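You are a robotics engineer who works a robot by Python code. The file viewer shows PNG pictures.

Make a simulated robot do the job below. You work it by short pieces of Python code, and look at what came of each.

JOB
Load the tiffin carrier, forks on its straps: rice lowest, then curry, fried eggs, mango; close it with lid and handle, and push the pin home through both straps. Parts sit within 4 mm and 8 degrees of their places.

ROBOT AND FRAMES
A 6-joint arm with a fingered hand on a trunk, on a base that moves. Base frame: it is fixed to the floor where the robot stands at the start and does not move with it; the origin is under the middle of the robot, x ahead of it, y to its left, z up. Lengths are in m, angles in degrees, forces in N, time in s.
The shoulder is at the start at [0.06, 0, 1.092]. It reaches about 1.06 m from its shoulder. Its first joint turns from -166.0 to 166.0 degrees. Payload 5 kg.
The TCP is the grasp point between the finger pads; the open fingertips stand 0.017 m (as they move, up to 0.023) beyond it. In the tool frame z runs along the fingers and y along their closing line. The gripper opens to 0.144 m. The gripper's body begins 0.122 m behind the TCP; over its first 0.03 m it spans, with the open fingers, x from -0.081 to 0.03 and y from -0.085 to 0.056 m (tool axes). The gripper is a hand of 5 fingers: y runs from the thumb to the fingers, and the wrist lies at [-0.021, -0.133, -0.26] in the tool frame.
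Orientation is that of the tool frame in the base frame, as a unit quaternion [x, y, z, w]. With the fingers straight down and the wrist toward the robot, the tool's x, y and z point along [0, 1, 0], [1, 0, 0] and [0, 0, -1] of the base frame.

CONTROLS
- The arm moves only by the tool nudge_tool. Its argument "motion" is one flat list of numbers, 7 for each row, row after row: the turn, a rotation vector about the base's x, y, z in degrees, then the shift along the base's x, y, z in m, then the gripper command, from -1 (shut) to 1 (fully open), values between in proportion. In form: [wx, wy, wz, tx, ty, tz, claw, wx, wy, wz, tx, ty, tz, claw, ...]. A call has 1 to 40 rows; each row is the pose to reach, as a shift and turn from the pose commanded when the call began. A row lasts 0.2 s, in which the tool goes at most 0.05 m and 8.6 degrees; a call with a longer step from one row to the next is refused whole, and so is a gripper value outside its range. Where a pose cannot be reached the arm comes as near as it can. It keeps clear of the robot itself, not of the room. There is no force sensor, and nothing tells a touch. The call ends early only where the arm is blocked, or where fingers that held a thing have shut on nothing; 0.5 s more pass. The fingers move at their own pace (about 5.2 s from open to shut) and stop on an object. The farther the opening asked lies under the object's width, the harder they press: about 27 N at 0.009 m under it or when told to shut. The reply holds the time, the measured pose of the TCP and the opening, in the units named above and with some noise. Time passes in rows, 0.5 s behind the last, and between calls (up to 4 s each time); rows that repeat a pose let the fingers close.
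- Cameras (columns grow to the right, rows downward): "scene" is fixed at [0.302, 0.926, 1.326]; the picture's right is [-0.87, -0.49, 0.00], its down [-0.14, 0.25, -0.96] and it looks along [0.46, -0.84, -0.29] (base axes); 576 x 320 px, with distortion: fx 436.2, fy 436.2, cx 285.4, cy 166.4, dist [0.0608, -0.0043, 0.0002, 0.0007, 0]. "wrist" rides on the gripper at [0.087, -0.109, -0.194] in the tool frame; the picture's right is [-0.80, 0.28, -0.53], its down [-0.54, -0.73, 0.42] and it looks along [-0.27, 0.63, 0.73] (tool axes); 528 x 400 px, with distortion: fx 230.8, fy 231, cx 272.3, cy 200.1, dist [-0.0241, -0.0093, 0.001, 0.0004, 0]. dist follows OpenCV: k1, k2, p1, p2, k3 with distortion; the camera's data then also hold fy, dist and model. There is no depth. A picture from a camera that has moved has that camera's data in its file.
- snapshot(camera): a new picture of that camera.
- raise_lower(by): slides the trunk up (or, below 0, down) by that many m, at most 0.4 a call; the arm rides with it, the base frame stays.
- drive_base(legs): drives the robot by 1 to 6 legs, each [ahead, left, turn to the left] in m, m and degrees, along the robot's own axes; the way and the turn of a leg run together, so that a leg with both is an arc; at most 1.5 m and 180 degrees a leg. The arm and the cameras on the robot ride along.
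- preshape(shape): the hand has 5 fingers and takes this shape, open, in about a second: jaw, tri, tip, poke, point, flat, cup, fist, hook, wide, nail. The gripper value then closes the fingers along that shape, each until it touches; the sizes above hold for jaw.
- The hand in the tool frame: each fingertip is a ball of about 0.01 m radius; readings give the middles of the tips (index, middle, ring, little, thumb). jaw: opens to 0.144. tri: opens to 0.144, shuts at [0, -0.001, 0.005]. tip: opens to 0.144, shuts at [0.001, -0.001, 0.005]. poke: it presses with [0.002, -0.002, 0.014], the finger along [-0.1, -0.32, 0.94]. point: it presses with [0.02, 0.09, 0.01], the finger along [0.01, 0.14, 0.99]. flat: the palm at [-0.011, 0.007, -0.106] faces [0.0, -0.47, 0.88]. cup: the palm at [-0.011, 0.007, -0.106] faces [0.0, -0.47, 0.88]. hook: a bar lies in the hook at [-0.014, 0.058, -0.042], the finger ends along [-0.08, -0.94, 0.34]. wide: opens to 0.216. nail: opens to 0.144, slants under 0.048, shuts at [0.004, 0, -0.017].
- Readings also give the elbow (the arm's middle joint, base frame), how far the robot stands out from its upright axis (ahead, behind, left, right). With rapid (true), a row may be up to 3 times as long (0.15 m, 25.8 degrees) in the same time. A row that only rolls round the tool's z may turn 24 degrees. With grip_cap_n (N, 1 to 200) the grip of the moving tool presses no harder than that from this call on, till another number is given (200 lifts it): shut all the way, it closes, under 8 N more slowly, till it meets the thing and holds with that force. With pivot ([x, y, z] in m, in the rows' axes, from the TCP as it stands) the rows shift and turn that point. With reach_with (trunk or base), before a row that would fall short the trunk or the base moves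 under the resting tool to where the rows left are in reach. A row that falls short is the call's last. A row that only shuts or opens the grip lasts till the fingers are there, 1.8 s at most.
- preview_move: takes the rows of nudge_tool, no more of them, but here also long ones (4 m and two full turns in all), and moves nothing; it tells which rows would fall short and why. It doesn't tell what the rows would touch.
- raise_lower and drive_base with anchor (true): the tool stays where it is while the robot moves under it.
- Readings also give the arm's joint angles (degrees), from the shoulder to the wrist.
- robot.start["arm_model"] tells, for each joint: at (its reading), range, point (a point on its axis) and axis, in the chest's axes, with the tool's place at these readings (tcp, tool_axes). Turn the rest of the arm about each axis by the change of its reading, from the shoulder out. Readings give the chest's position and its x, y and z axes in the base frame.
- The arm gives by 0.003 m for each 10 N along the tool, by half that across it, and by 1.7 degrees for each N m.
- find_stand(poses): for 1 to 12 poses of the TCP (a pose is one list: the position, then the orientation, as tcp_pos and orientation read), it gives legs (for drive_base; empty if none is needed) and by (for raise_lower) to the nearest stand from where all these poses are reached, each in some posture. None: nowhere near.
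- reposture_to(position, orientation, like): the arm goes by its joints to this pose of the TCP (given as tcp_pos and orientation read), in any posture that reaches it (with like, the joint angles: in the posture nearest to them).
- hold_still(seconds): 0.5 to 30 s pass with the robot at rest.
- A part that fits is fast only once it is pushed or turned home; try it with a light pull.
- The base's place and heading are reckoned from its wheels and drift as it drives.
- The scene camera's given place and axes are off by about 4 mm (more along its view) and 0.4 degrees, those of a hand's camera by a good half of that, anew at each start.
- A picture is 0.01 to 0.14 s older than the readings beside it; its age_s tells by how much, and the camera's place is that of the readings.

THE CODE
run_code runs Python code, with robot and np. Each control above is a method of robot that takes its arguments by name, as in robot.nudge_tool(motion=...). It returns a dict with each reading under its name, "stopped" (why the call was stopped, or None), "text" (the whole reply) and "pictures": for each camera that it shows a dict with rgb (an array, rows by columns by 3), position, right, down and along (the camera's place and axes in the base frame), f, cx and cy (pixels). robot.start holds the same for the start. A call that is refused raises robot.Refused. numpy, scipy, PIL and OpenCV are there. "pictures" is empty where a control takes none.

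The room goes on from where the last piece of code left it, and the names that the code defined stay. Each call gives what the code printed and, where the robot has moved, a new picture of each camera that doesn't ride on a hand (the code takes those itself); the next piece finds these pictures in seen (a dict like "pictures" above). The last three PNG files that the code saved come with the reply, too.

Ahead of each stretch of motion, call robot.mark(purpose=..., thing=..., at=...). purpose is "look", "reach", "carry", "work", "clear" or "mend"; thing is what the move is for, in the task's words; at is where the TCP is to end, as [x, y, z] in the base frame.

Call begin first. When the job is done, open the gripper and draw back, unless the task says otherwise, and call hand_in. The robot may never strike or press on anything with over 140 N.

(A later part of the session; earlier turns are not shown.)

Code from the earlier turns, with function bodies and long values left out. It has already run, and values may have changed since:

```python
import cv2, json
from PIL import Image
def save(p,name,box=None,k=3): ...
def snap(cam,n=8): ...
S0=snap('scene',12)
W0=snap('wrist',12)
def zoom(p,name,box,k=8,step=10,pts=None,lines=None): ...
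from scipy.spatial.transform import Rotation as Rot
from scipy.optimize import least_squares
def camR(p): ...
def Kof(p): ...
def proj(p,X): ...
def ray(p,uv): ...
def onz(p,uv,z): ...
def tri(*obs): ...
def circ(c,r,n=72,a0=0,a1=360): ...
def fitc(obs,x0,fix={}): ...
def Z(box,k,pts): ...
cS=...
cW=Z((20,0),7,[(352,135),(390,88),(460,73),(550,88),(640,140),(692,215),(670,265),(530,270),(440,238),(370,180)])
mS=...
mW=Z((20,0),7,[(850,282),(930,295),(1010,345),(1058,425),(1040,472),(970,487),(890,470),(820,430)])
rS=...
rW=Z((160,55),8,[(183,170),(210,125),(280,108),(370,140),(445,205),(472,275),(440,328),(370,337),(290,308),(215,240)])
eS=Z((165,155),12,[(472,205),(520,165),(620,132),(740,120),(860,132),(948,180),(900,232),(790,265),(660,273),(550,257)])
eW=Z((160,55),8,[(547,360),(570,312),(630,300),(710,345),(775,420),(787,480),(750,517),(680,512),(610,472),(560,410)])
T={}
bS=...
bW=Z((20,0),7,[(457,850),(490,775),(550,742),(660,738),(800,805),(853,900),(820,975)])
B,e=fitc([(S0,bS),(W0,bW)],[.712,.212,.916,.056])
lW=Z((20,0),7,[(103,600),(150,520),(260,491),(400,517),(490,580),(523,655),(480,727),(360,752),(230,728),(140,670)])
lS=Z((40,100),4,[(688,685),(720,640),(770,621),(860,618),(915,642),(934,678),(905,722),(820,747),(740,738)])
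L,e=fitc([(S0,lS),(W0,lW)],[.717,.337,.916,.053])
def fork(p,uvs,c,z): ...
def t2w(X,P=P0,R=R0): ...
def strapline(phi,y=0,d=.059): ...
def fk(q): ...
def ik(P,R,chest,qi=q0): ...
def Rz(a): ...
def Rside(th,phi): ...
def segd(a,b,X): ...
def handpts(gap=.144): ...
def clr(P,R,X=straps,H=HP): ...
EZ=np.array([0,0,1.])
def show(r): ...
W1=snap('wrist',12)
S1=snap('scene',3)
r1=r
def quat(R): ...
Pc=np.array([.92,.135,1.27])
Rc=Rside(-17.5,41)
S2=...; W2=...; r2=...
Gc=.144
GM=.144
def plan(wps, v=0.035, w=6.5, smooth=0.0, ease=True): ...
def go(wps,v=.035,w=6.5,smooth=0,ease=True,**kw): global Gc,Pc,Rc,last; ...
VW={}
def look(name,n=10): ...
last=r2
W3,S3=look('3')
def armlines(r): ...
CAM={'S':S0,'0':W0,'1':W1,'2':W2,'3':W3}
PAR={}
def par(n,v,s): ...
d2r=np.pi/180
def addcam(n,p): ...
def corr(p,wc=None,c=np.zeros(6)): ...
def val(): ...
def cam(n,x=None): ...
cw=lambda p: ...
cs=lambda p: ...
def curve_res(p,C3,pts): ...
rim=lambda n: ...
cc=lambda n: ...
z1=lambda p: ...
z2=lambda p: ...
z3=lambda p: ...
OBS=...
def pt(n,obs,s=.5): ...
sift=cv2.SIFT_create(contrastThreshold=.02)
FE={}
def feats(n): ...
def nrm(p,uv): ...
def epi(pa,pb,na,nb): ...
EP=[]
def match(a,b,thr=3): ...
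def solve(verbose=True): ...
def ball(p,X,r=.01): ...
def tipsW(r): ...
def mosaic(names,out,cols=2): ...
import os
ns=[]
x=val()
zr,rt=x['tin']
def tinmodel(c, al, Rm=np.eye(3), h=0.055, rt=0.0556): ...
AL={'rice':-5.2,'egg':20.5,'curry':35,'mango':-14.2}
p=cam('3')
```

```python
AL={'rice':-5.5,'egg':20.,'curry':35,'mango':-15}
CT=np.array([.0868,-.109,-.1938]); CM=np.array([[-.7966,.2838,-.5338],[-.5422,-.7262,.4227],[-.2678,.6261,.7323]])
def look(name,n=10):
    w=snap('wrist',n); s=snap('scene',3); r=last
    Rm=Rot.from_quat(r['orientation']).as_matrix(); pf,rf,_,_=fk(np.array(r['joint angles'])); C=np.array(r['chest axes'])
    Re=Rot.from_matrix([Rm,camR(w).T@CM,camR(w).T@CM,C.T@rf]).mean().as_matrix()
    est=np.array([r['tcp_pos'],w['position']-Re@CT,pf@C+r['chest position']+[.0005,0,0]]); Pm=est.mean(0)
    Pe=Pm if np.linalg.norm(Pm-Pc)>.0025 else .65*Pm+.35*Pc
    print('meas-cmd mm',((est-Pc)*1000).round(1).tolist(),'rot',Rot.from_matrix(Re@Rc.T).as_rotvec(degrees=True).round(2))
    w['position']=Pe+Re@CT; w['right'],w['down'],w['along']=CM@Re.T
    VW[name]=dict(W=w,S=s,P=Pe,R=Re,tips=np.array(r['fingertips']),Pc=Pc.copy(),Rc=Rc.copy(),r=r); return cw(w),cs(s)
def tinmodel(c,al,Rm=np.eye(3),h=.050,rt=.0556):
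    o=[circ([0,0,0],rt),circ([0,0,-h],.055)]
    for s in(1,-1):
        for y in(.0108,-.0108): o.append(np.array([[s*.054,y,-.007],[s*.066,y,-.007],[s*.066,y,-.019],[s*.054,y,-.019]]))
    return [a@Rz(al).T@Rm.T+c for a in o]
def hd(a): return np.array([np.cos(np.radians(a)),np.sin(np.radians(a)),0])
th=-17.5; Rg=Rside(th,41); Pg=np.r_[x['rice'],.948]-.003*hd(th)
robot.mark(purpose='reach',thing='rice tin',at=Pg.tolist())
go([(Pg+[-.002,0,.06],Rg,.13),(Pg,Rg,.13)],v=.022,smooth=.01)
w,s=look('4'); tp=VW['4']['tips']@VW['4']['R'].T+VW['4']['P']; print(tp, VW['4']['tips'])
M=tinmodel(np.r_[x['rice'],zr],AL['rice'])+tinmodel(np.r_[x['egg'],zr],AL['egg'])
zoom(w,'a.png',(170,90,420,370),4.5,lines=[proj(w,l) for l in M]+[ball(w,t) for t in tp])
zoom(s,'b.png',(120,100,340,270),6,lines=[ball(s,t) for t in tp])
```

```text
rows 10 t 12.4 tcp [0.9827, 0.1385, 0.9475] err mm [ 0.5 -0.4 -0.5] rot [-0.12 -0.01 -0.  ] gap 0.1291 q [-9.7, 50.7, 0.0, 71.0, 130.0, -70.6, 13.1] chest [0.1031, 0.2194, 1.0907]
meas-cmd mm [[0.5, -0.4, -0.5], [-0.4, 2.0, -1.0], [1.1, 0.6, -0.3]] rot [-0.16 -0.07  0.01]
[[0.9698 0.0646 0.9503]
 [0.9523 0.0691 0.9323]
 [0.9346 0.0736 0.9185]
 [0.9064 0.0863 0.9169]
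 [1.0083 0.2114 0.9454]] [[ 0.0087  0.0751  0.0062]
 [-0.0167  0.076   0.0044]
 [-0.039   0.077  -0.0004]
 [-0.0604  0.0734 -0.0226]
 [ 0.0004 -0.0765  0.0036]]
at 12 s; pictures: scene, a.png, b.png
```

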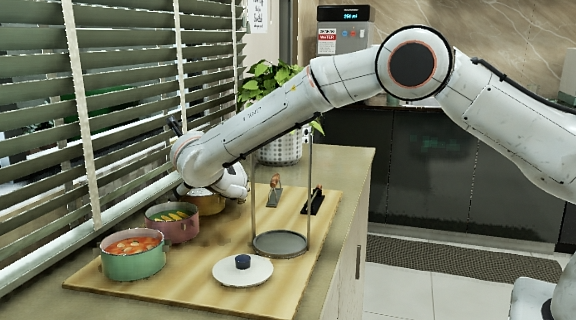

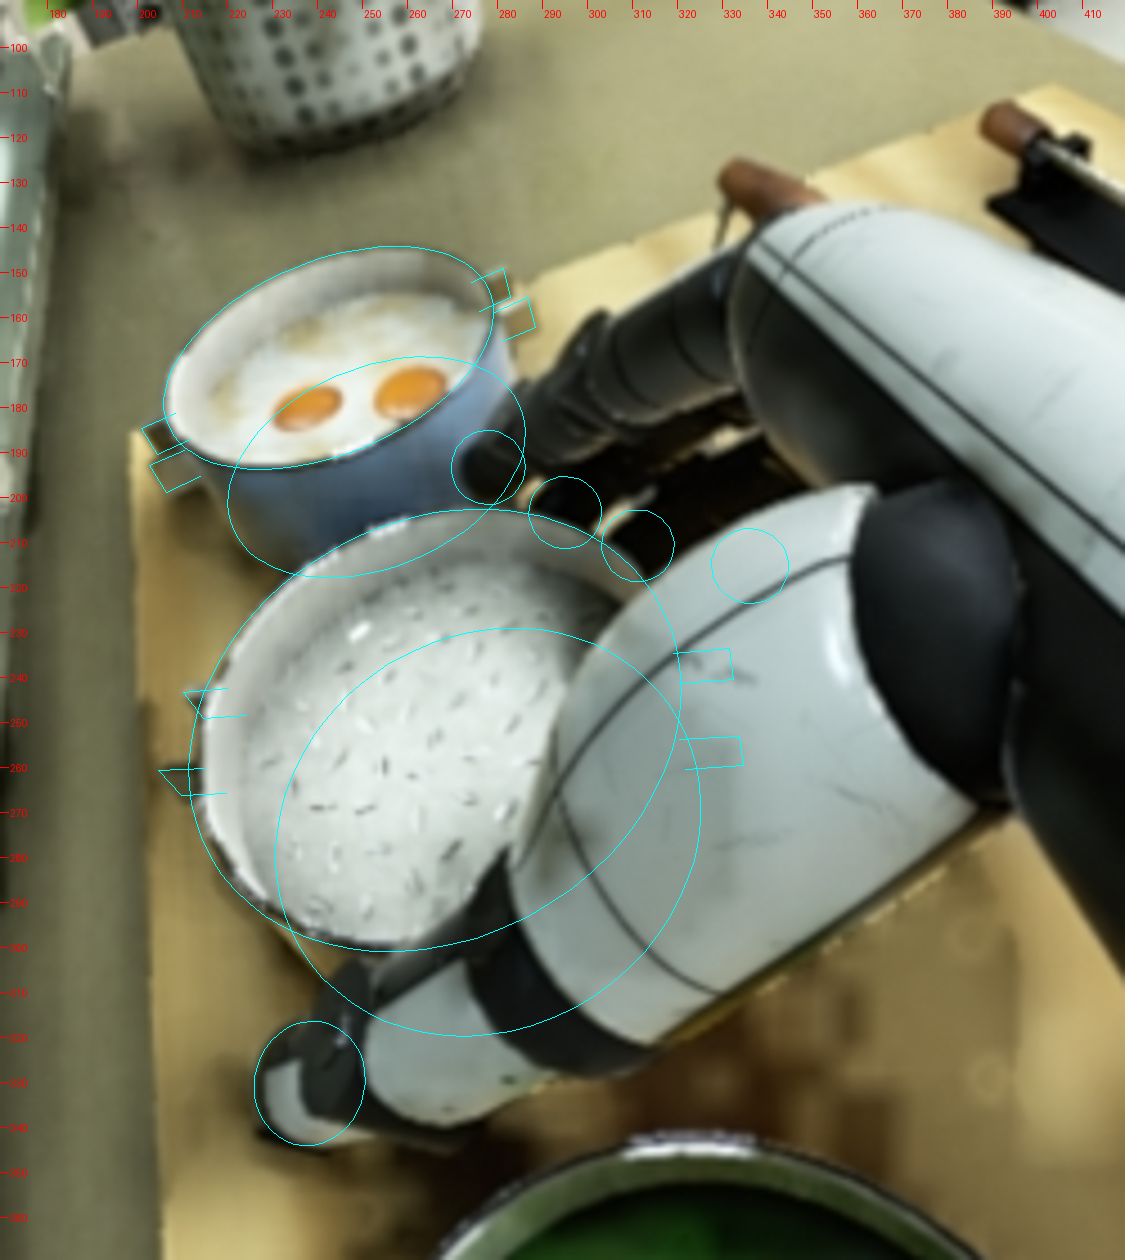

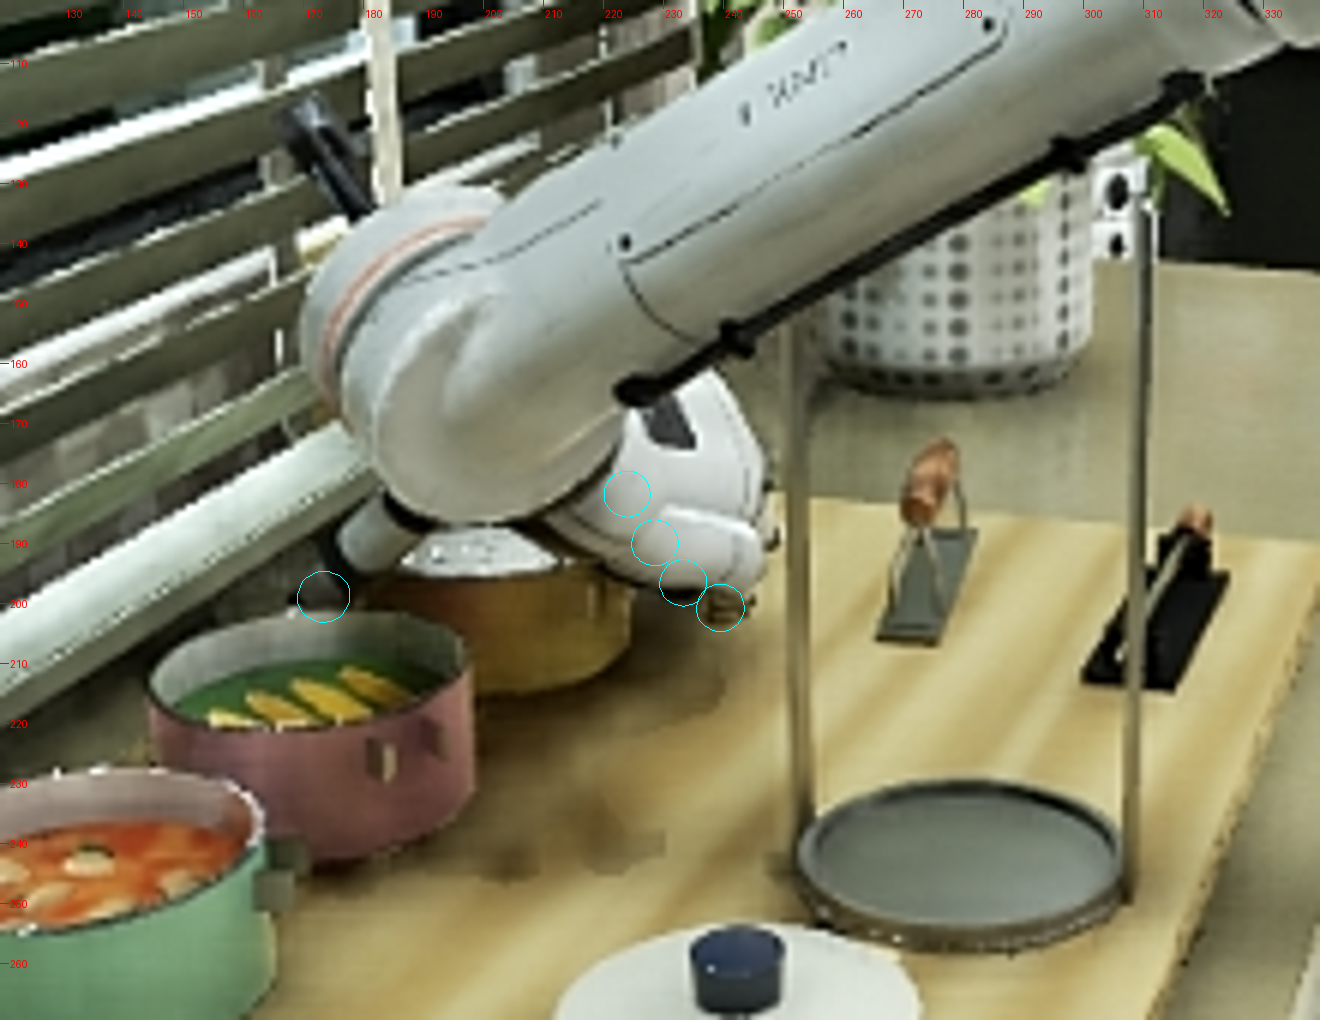

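```python
def grip(g,n=1,**kw):
    global Gc,last
    r=robot.nudge_tool(motion=[0,0,0,0,0,0,float(np.clip(2*g/GM-1,-1,1))]*n,**kw); last=r; Gc=g
    print('t',r['t'],r['stopped'],'gap',r['finger_gap'],'tips',r['fingertips'],'err',((r['tcp_pos']-Pc)*1000).round(1)); return r
grip(.099)
def tipw(n): return VW[n]['tips']@VW[n]['R'].T+VW[n]['P']
w,s=look('5'); tp=tipw('5'); print(tp)
zoom(w,'a.png',(170,90,420,370),4.5,lines=[proj(w,l) for l in M]+[ball(w,t) for t in tp])
```

```text
t 13.7 None gap 0.1064 tips [[0.0085, 0.0646, 0.0065], [-0.016, 0.0647, 0.0059], [-0.039, 0.0605, 0.0004], [-0.0606, 0.0605, -0.017], [0.0008, -0.0611, 0.005]] err [ 0.7 -0.1 -0.7]
meas-cmd mm [[0.7, -0.1, -0.7], [-0.1, 2.3, -1.1], [1.7, 1.5, -0.2]] rot [-0.11 -0.04  0.07]
[[0.9733 0.0749 0.9498]
 [0.9575 0.0797 0.9317]
 [0.9404 0.0895 0.918 ]
 [0.9144 0.0976 0.913 ]
 [1.0051 0.1967 0.9448]]
at 14 s; pictures: scene, a.png
```

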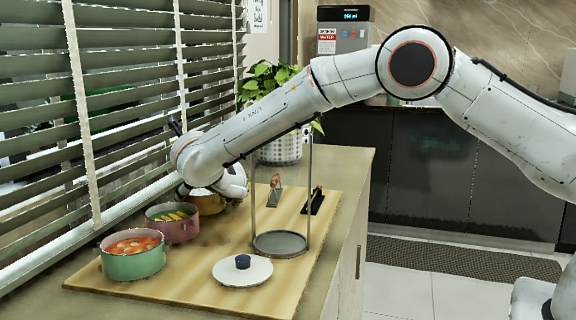

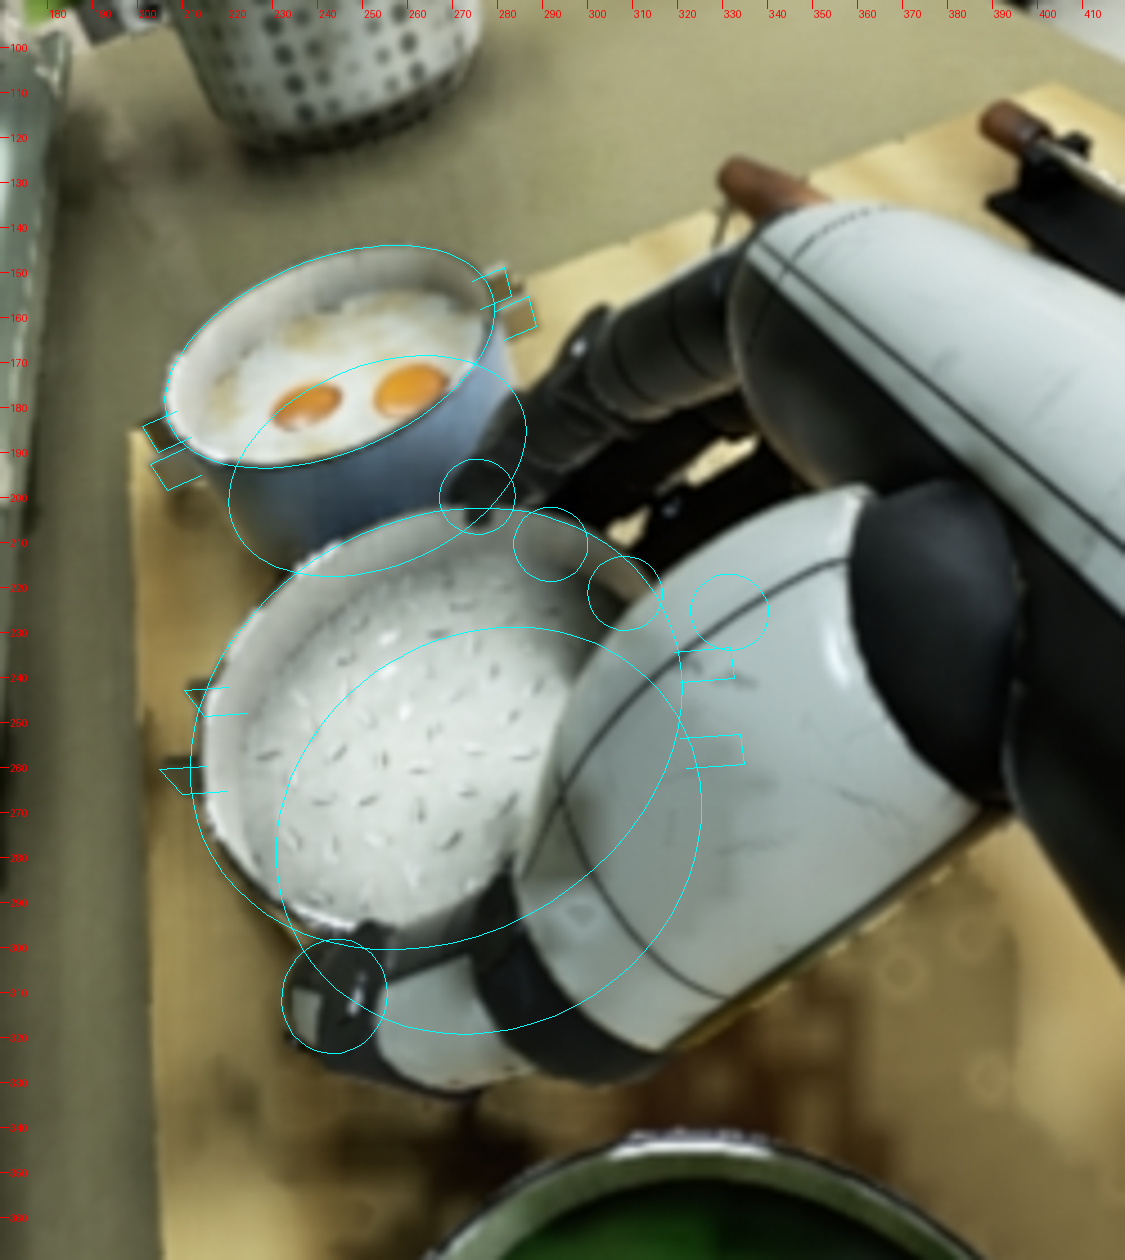

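```python
CC=np.array([.714,.2128,0]); CA=14.6
robot.mark(purpose='carry',thing='rice tin',at=[.711,.213,.951])
go([(Pc+[0,0,.06],Rc,Gc)],v=.02)
w,s=look('6'); tp=tipw('6'); print(VW['6']['tips'])
M6=tinmodel(np.r_[x['rice'],zr+.06],AL['rice'])
zoom(w,'a.png',(190,180,350,330),7,lines=[proj(w,l) for l in M6])
zoom(w,'b.png',(190,180,350,330),7)
zoom(s,'c.png',(120,80,300,240),6,lines=[proj(s,l) for l in M6])
```

```text
rows 5 t 15.2 tcp [0.9821, 0.1379, 1.0076] err mm [-0.1 -1.  -0.4] rot [0.09 0.   0.11] gap 0.1068 q [-9.6, 46.0, 0.0, 70.2, 133.7, -73.0, 7.9] chest [0.1032, 0.2196, 1.0918]
meas-cmd mm [[-0.1, -1.0, -0.4], [-0.6, -0.7, -2.3], [0.3, -0.1, 0.1]] rot [-0.05 -0.04  0.05]
[[ 0.0082  0.0651  0.0051]
 [-0.016   0.0647  0.0059]
 [-0.0382  0.06    0.0001]
 [-0.0606  0.0605 -0.017 ]
 [-0.0004 -0.0605  0.0047]]
at 15 s; pictures: scene, a.png, b.png, c.png
```

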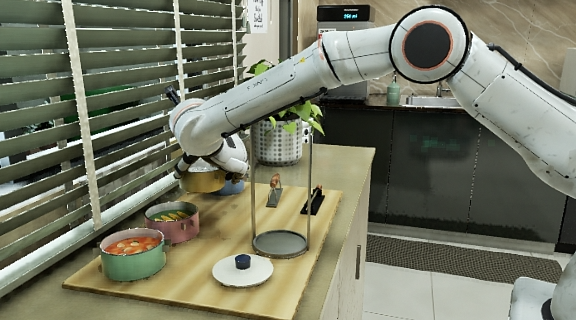

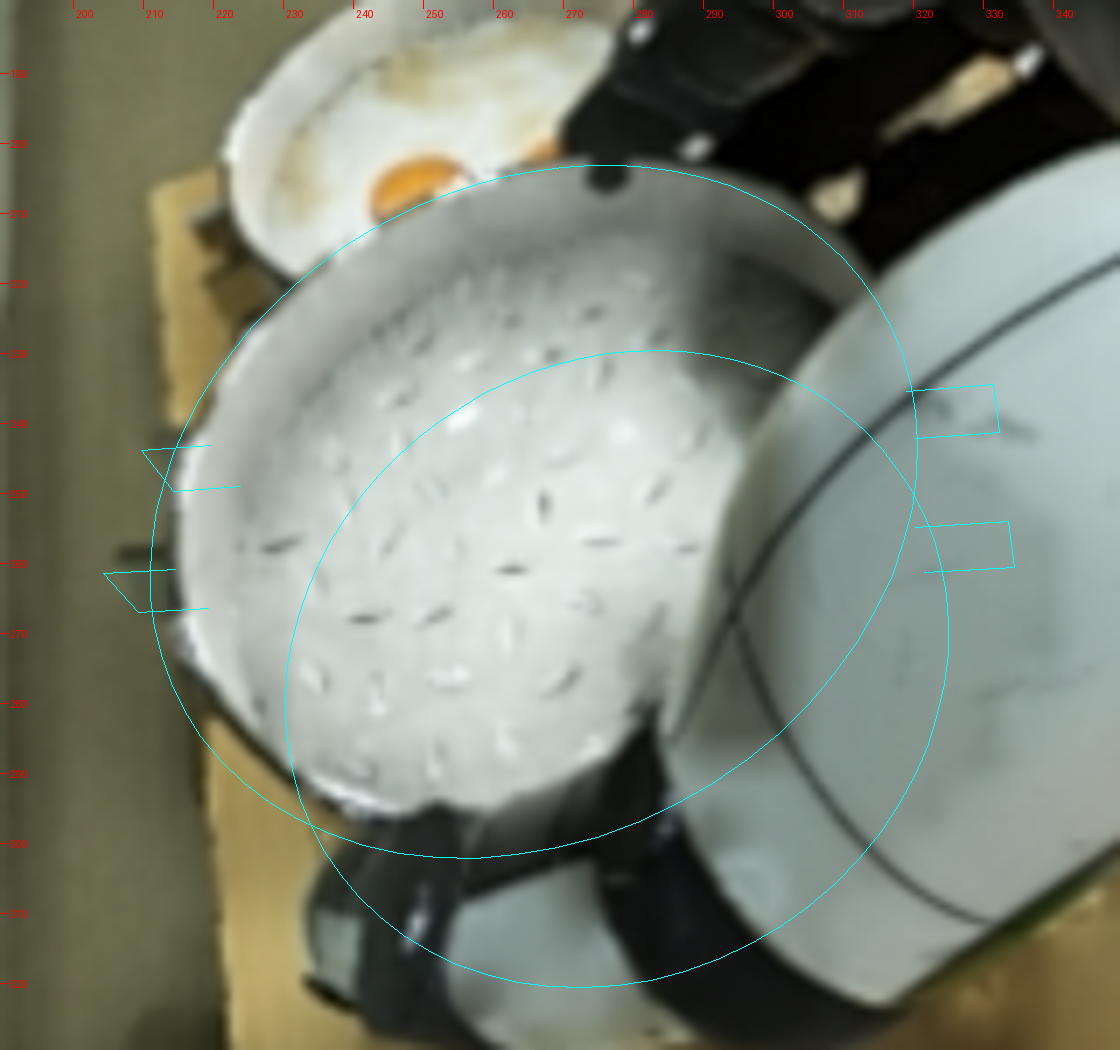

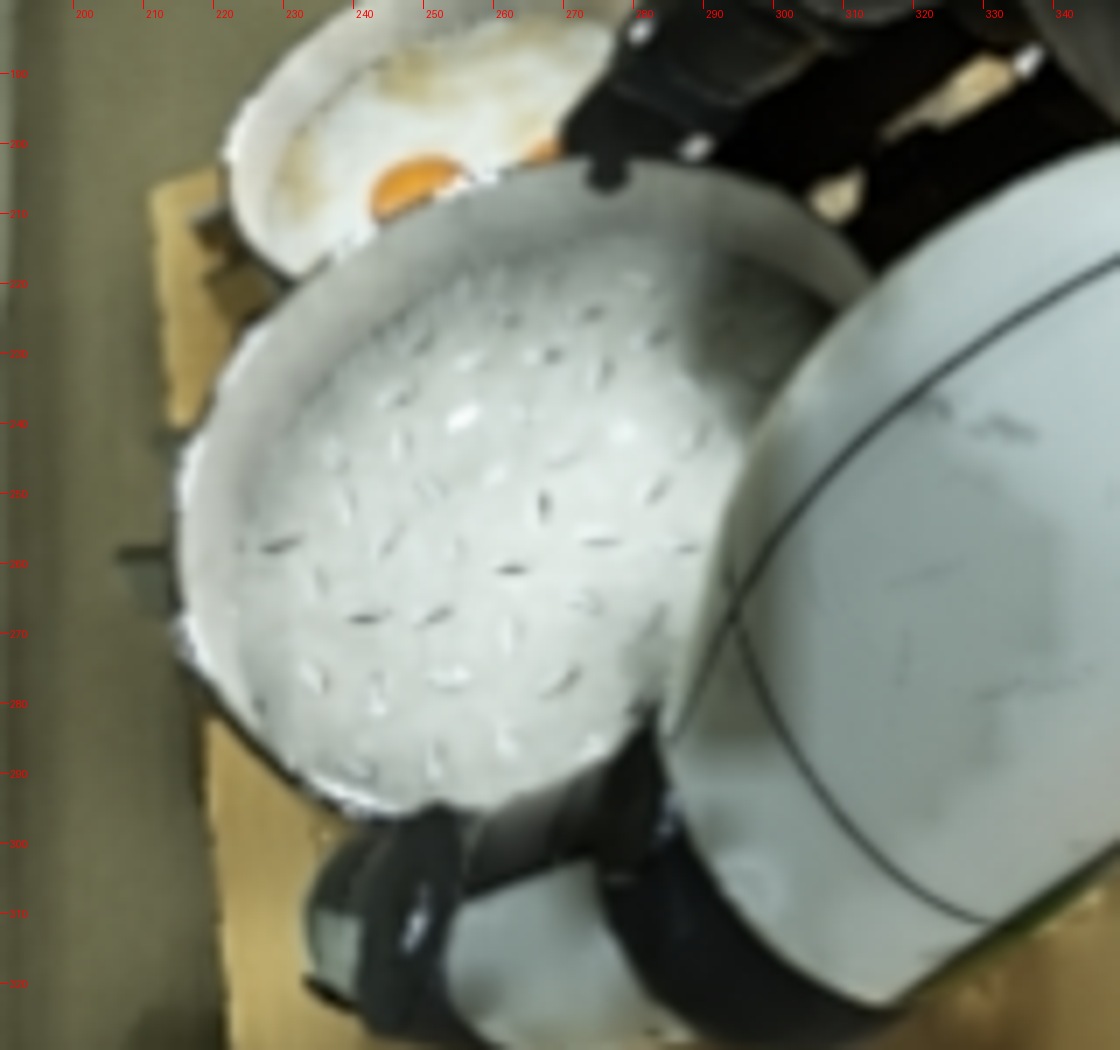

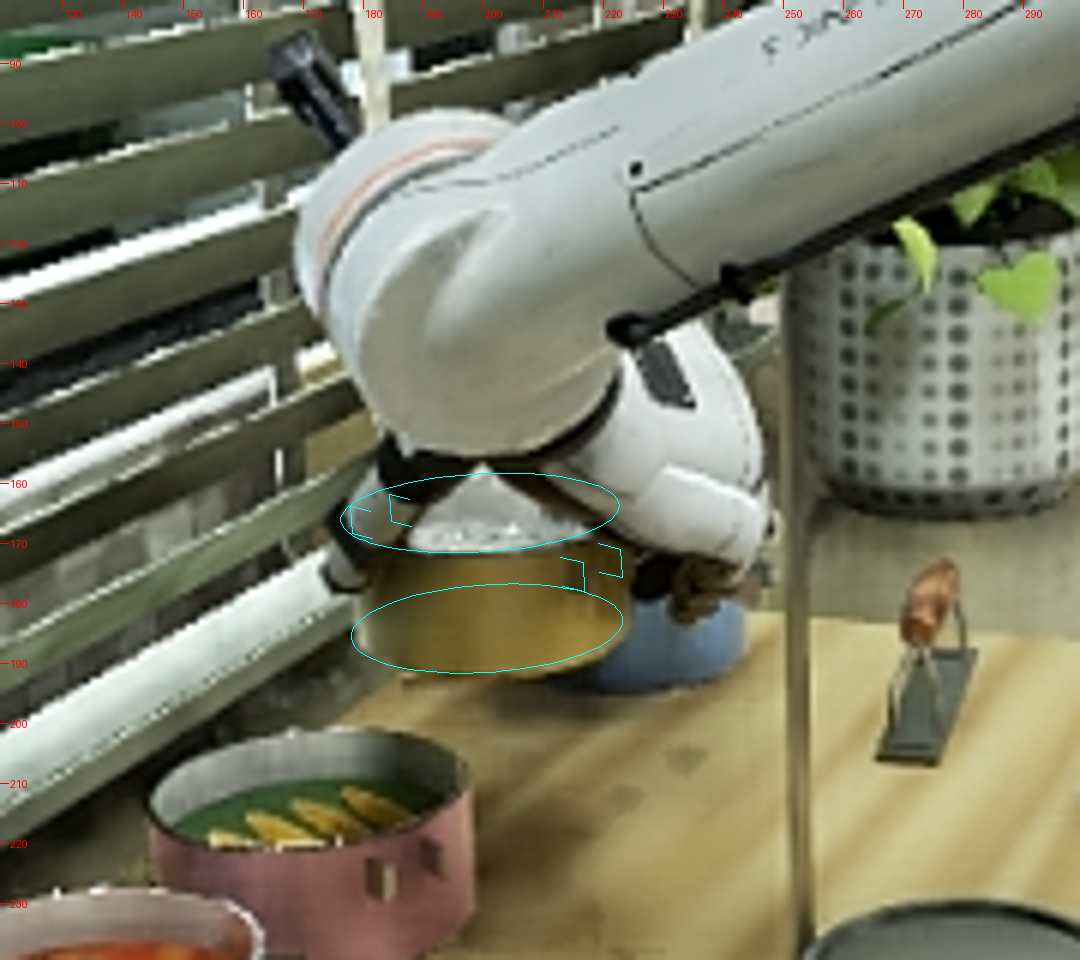

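```python
SN=np.array([.6574,.198]); SF=np.array([.7706,.2275]); U=hd(CA); V=hd(CA+90)
straps=np.array([np.r_[c,z]+k*V for c in(SN,SF) for z in np.linspace(.91,1.157,50) for k in(-.007,0,.007)])
def held(phi,c=(.002,-.002,.007)):
    R=Rside(0,phi); P=np.vstack([circ(np.array(c)+[0,0,dz],.056,25) for dz in(0,-.027,-.054)])@R
    return np.c_[P,np.zeros(len(P))]
def check(wps,H=None,X=None,**kw):
    rows=plan(wps,**kw); q=np.array(last['joint angles']); ch=np.array(last['chest position']); out=[]
    X=straps if X is None else X
    for r in rows:
        R=Rot.from_rotvec(r[:3],degrees=True).as_matrix()@Rc; P=Pc+r[3:6]; h=handpts((r[6]+1)/2*GM)
        if H is not None: h=np.vstack([h,H])
        q2,e=ik(P,R,ch,q); pts=fk(q2)[2]+ch; out.append([clr(P,R,X,h),segd(pts[4],pts[5],X)-.048,e,abs(q2-q).max(),*q2[4:]]); q=q2
    out=np.array(out); print(len(rows),'rows; hand clr',out[:,0].round(3),'\n fore',out[:,1].min().round(3),'ik',out[:,2].max().round(4),'dq',out[:,3].max().round(1),'wrist',out[:,4:].min(0).round(),out[:,4:].max(0).round())
    return out
th=CA-12; Rp=Rside(th,41); Pp=CC-Rz(th)@[.0015,-.0025,0]
wps=[([.965,.145,1.235],Rside(-13,41),Gc),(Pp+[0.03,-.005,1.245],Rp,Gc),(Pp+[0,0,1.218],Rp,Gc)]
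o=check(wps,held(41),smooth=.025)
if o[:,0].min()>.004:
    go(wps,smooth=.025)
    w,s=look('7'); M7=tinmodel(CC+[0,0,Pc[2]+.006],CA)
    def strapm():
        o=[]
        for c in(SN,SF): o.append(np.array([np.r_[c,z]+k*V for k,z in[(-.008,.909),(-.008,1.146),(-.003,1.157),(.003,1.157),(.008,1.146),(.008,.909)]]))
        return o
    zoom(w,'a.png',(190,180,380,400),5.5,lines=[proj(w,l) for l in M7+strapm()])
    zoom(s,'b.png',(225,55,345,160),10)
    zoom(s,'c.png',(225,55,345,160),10,lines=[proj(s,l) for l in M7+strapm()])
```

```text
17 rows; hand clr [0.037 0.034 0.037 0.04  0.049 0.07  0.093 0.107 0.107 0.088 0.061 0.04  0.039 0.045 0.036 0.02  0.015] 
 fore 0.047 ik 0.0 dq 8.8 wrist [134. -80. -13.] [145. -68.   7.]
rows 17 t 19.6 tcp [0.7093, 0.2151, 1.218] err mm [-3.1 -0.1  0. ] rot [-0.17  0.07 -0.03] gap 0.1067 q [-20.0, -14.8, 0.0, 120.1, 136.8, -69.1, -9.3] chest [0.1011, 0.218, 1.0906]
meas-cmd mm [[-3.1, -0.1, 0.0], [-1.7, -0.7, 0.3], [-2.6, -2.1, 0.0]] rot [-0.23  0.05 -0.06]
at 20 s; pictures: scene, a.png, b.png, c.png
```

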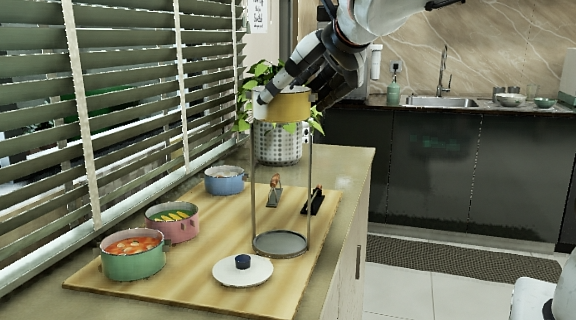

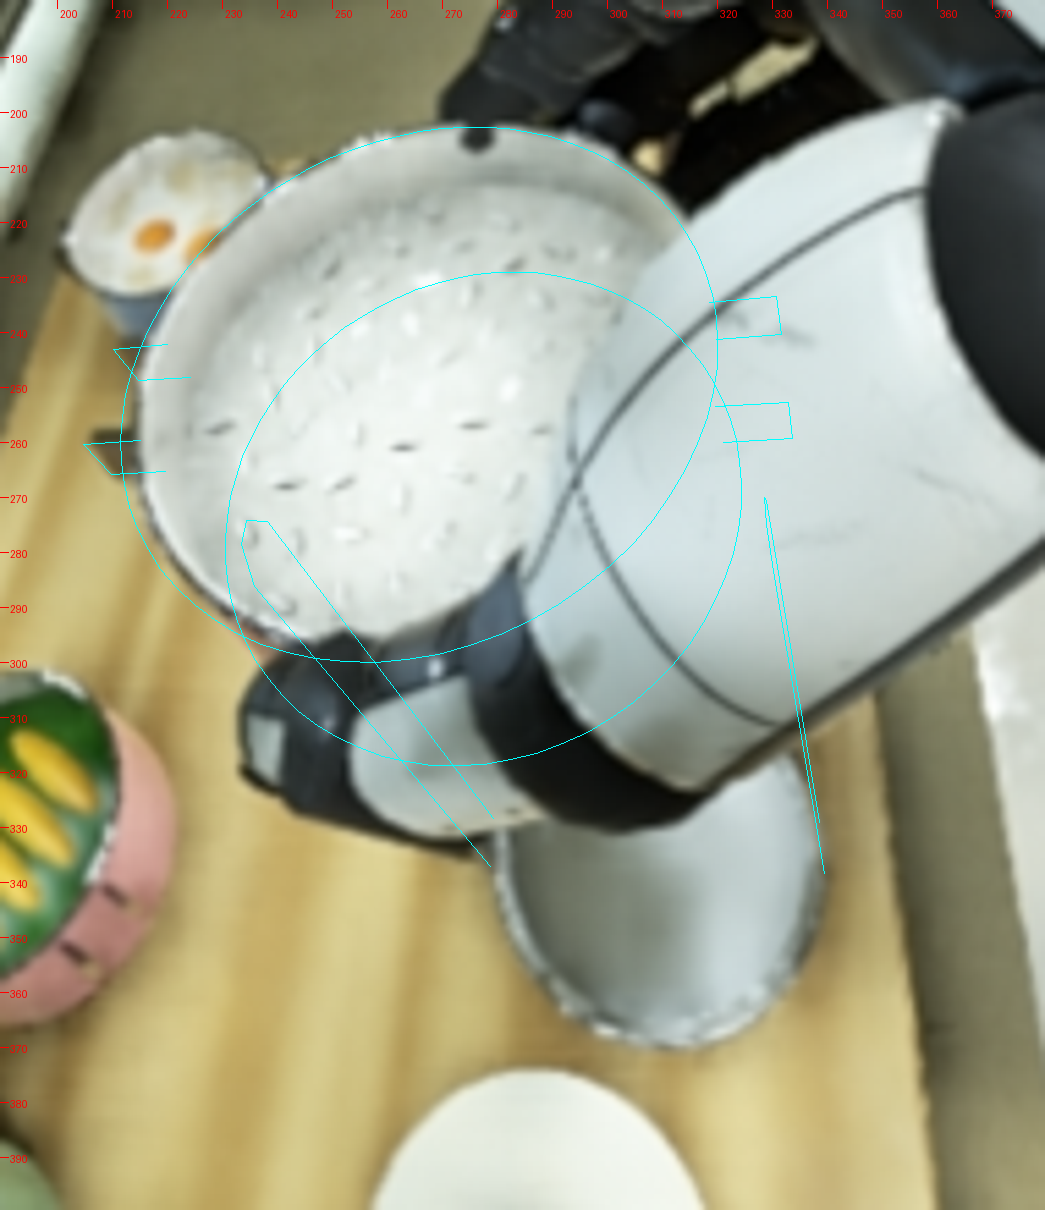

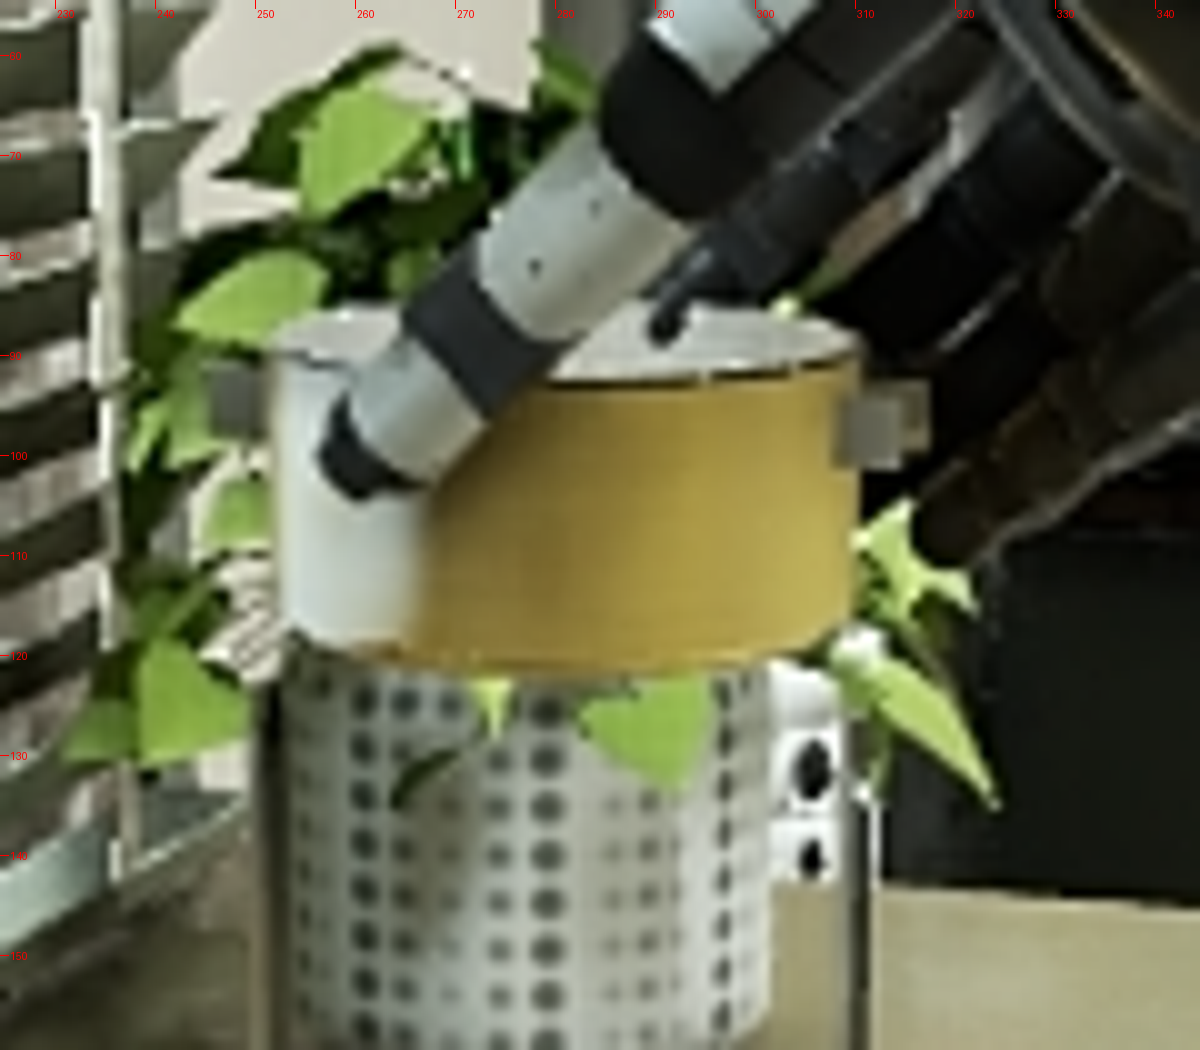

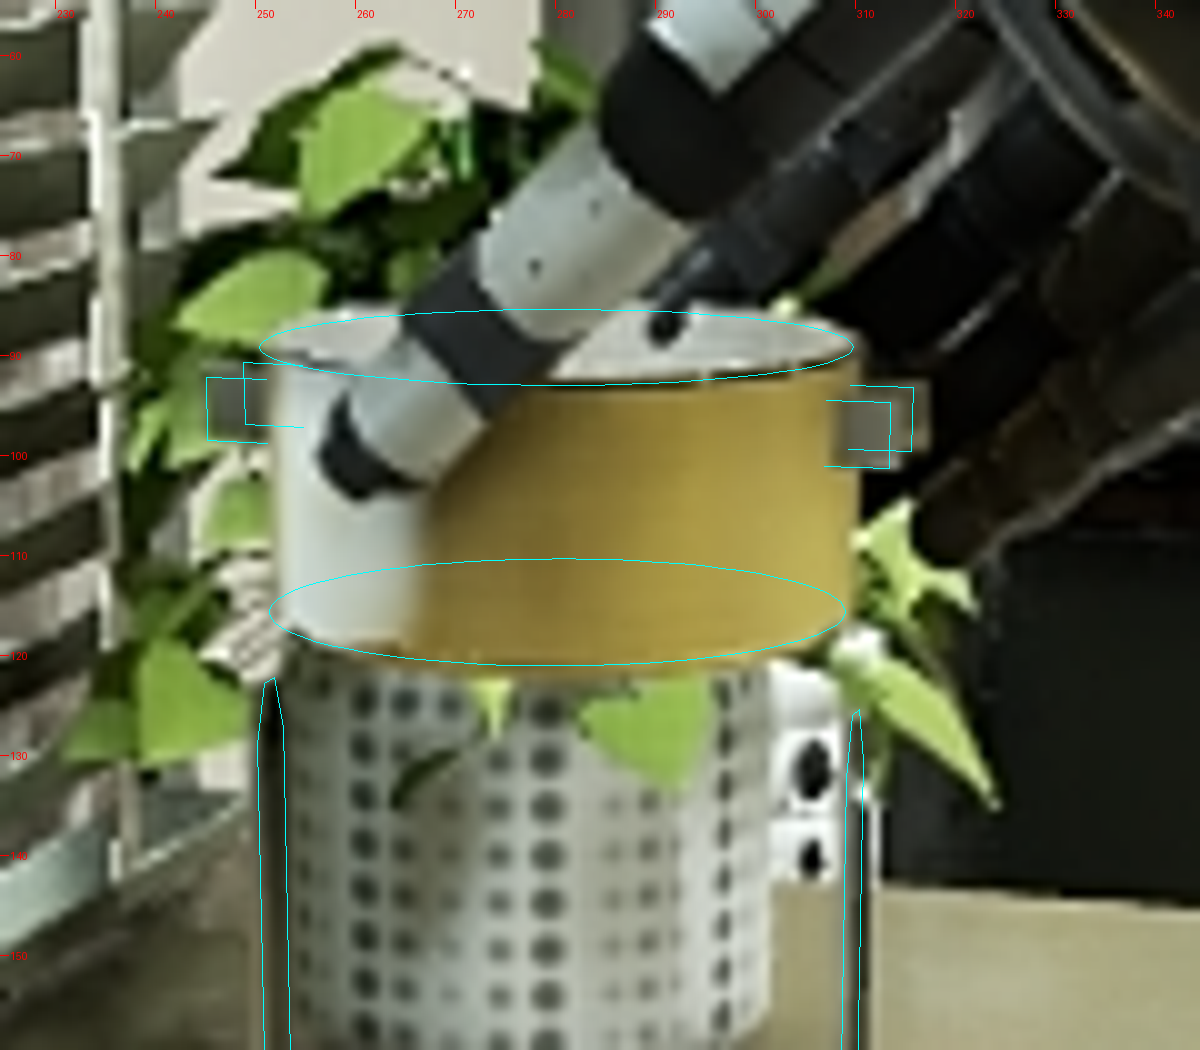

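```python
z7=lambda p:Z((190,180),5.5,p); zs=lambda p:Z((225,55),10,p); z4=lambda p:Z((170,90),4.5,p)
addcam('7',VW['7']['W']); addcam('4',VW['4']['W'])
OBS+=[('7','c',cc('base'),z7([(494,860),(515,935),(565,1000),(625,1040),(690,1049),(760,1020),(810,950),(825,870),(812,785)]),.5),
('7','c',cc('lid'),z7([(374,1205),(410,1130),(470,1082),(540,1067),(610,1084),(670,1135),(703,1205)]),.5),
('4','c',rim('egg'),z4([(165,405),(200,335),(290,270),(385,247),(460,262),(494,315),(440,400),(350,452),(250,469)]),.5),
('4','c',rim('rice'),z4([(194,780),(212,680),(275,595),(370,532),(470,508),(570,528),(630,570),(215,870),(280,930),(380,950)]),.5),
('4','c',rim('mango'),z4([(440,1255),(520,1183),(610,1142),(790,1142),(880,1185),(965,1252)]),.5)]
par('car',[14.6,.0585,.018,.003],[5,.01,.01,.002])
def sedge(cn,which,side):
    def f(x):
        a,hdist,wd,tk=x['car']; u=hd(a); v=hd(a+90); c=np.r_[x['base'][:2],0]+which*hdist*u
        cs_=[c+i*tk/2*u+j*wd/2*v for i in(-1,1) for j in(-1,1)]; o=CAM[cn]['position']; d0=c-o
        ang=[np.arctan2(d0[0]*(k-o)[1]-d0[1]*(k-o)[0],d0[:2]@(k-o)[:2]) for k in cs_]
        k=cs_[int(np.argmax(ang) if side=='L' else np.argmin(ang))]
        return np.array([k+[0,0,z] for z in np.linspace(.9,1.16,14)])
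    return f
za=lambda p:Z((20,0),7,p); zb=lambda p:Z((235,110),7,p)
OBS+=[('0','c',sedge('0',-1,'L'),za([(553,420),(551,600),(551,850)]),.5),('0','c',sedge('0',-1,'R'),za([(633,420),(626,600),(619,850)]),.5),
('0','c',sedge('0',1,'L'),za([(774,190),(748,420),(724,680)]),.5),('0','c',sedge('0',1,'R'),za([(832,230),(806,420),(772,680)]),.5),
('1','c',sedge('1',-1,'L'),z1([(617,830),(540,1000)]),.5),('1','c',sedge('1',-1,'R'),z1([(755,735),(680,855),(592,1000)]),.5),
('1','c',sedge('1',1,'L'),z1([(800,385),(725,535),(665,670)]),.5),('1','c',sedge('1',1,'R'),z1([(850,410),(768,560)]),.5),
('2','c',sedge('2',1,'L'),z2([(1150,648),(1075,707),(1000,766)]),.5),('2','c',sedge('2',1,'R'),z2([(1210,733),(1120,780),(1030,826)]),.5),
('S','c',sedge('S',1,'L'),zb([(110,450),(113,650),(118,820)]),.5),('S','c',sedge('S',1,'R'),zb([(137,450),(141,650),(144,820)]),.5),
('S','c',sedge('S',-1,'L'),zb([(519,300),(513,520),(507,820)]),.5),('S','c',sedge('S',-1,'R'),zb([(540,300),(533,520),(526,820)]),.5)]
solve(False); x=val()
for k in('wc','cS','base','car','tin','lid','egg','mango','curry','farhole','nearhole','fartop','neartop','c7','c4'): print(k,x[k])
def fittin(obs,c0,al0,ts=2.):
    # obs: (cam, kind, data); kinds: rim, side, bot, or a local 3D point
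    def pose(y): return y[:3]*1e-3+c0, Rot.from_rotvec([y[3],y[4],0],degrees=True).as_matrix()@Rz(al0+y[5])
    def res(y):
        c,R=pose(y); o=[]
        for p,k,d in obs:
            if isinstance(k,str) and k=='rim': o.append(curve_res(p,circ([0,0,0],x['tin'][1],181)@R.T+c,d))
            elif isinstance(k,str) and k in'LR':
                e=(p['position']-c)@R; a=np.arctan2(e[1],e[0])+(-1 if k=='L' else 1)*np.arccos(.055/np.hypot(*e[:2]))
                o.append(curve_res(p,np.array([[.055*np.cos(a),.055*np.sin(a),z] for z in(0,-.025,-.05)])@R.T+c,d))
            else: o.append(proj(p,R@k+c)-d)
        return np.r_[np.concatenate(o)/.5,y[3:5]/ts,y[5]/2,y[:3]/5]
    r=least_squares(res,np.zeros(6),diff_step=None,loss='soft_l1',jac='3-point'); c,R=pose(r.x)
    print('tin rim',c,'tilt',r.x[3:5].round(2),'yaw',round(al0+r.x[5],2),'sd',np.sqrt(np.diag(np.linalg.inv(r.jac.T@r.jac))).round(2),'rms',np.sqrt(np.mean(r.fun**2)).round(2))
    print(' off u,v mm',((c-CC)@U*1000).round(1),((c-CC)@V*1000).round(1)); return c,R
CC=np.r_[x['base'][:2],0]; CA=x['car'][0]; U=hd(CA); V=hd(CA+90)
w=cam('7'); s=cs(VW['7']['S'])
c7,R7=fittin([(w,'rim',z7([(135,430),(160,320),(230,232),(330,160),(430,127),(530,125),(620,152),(675,200),(155,525),(210,597),(280,638)])),
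(s,'rim',zs([(272,345),(330,315),(570,303),(740,310),(830,325),(862,348),(780,374),(640,383),(320,366)])),(s,'L',zs([(272,420),(276,520),(279,590)])),(s,'R',zs([(862,490),(860,580)])),
(w,np.array([.066,.0108,-.007]),z7([(93,433)])[0]),(s,np.array([-.066,.0108,-.013]),zs([(901,434)])[0]),(s,np.array([-.066,-.0108,-.013]),zs([(927,415)])[0]),(s,np.array([.066,.0108,-.013]),zs([(213,402)])[0])],CC+[0,0,1.224],CA)
```

```text
rms [0.3, 0.8, 0.6, 1.0, 0.7, 0.8, 0.6, 0.8, 0.9, 0.9, 0.7, 0.7, 0.5, 1.0, 0.6, 0.7, 1.0, 0.9, 1.3, 0.3, 0.5, 1.0, 1.6, 1.1, 0.6, 0.8, 0.3, 0.2, 0.3, 0.1, 0.4, 0.1, 0.5, 0.4, 0.2, 0.2, 0.5, 0.8, 1.5, 0.7, 1.8, 0.7, 0.6, 0.4, 0.8, 0.4, 0.0, 0.0, 0.7, 0.3, 0.3, 0.2, 0.8, 0.3, 0.6, 0.3, 0.3, 0.2, 0.1, 0.8, 0.6, 0.6, 1.4, 0.9, 0.5, 1.3, 1.9, 0.8, 0.6, 0.9, 0.2, 1.2, 0.9, 1.0, 0.5, 0.4, 0.3, 0.2, 0.1, 0.3, 0.4, 2.3, 0.9, 1.8, 0.9]
wc [-0.0005 -0.0001  0.001  -0.0055  0.0023  0.0011]
cS [-0.0016  0.004   0.0023  0.0059  0.006   0.0044]
base [0.7139 0.2126 0.9077 0.0586]
car [14.771   0.0594  0.015   0.0031]
tin [0.9538 0.0556]
lid [0.7204 0.3422 0.9076 0.0569]
egg [ 1.0212 -0.0027]
mango [0.946  0.2828]
curry [0.9107 0.4232]
farhole [0.7708 0.2274 1.1425]
nearhole [0.6564 0.1976 1.1422]
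fartop [0.77   0.2275 1.1574]
neartop [0.657  0.1994 1.1554]
c7 [ 0.0005 -0.      0.0001 -0.0001 -0.0014  0.0002]
c4 [-0.0002  0.0003  0.      0.0004 -0.     -0.0008]
tin rim [0.7124 0.2118 1.2247] tilt [-0.24 -0.52] yaw 14.03 sd [0.45 0.33 0.32 0.37 0.35 0.68] rms 0.71
 off u,v mm -1.6 -0.4
at 20 s; pictures: none, as the robot has not moved
```

```python
def strapm():
    a,hdist,wd,tk=x['car']; o=[]
    for sg in(-1,1):
        c=CC+sg*hdist*U; o.append(np.array([c+[0,0,z]+k*V for k,z in[(-wd/2,.909),(-wd/2,1.146),(-.003,1.1565),(.003,1.1565),(wd/2,1.146),(wd/2,.909)]]))
    return o
straps=np.array([CC+sg*.0594*U+[0,0,z]+k*V for sg in(-1,1) for z in np.linspace(.91,1.157,50) for k in(-.007,0,.007)])
def about(c,dR,dp):
    return c+dR@(Pc-c)+dp, dR@Rc
def inhand(n,c,R): v=VW[n]; return (c-v['P'])@v['R'], v['R'].T@R
def now(n,ih): v=VW[n]; return v['P']+v['R']@ih[0], v['R']@ih[1]
ih=inhand('7',c7,R7)
P,R=about(c7,Rot.from_rotvec([.15,.35,.6],degrees=True).as_matrix(),.0016*U+.0005*V)
go([(P+[0,0,-.008],R,Gc),(P+[0,0,-.055],R,Gc)],v=.012)
w,s=look('8'); c,Rt=now('8',ih); print(c,(c-CC)@U,(c-CC)@V)
zoom(w,'a.png',(190,180,380,400),5.5,lines=[proj(w,l) for l in tinmodel(c,0,Rt)+strapm()])
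zoom(s,'b.png',(225,65,365,190),9)
```

```text
rows 7 t 21.2 tcp [0.7115, 0.2157, 1.1641] err mm [-2.2 -0.4  1.1] rot [ 0.11 -0.12 -0.19] gap 0.1068 q [-19.7, -12.5, 0.0, 125.6, 131.0, -63.9, -3.1] chest [0.1011, 0.218, 1.0906]
meas-cmd mm [[-2.2, -0.4, 1.1], [-1.9, 0.6, -0.3], [-1.8, -1.1, 0.6]] rot [ 0.05 -0.14 -0.16]
[0.715  0.2135 1.1699] 0.0012617633579470931 0.0005348515736693721
at 21 s; pictures: scene, a.png, b.png
```

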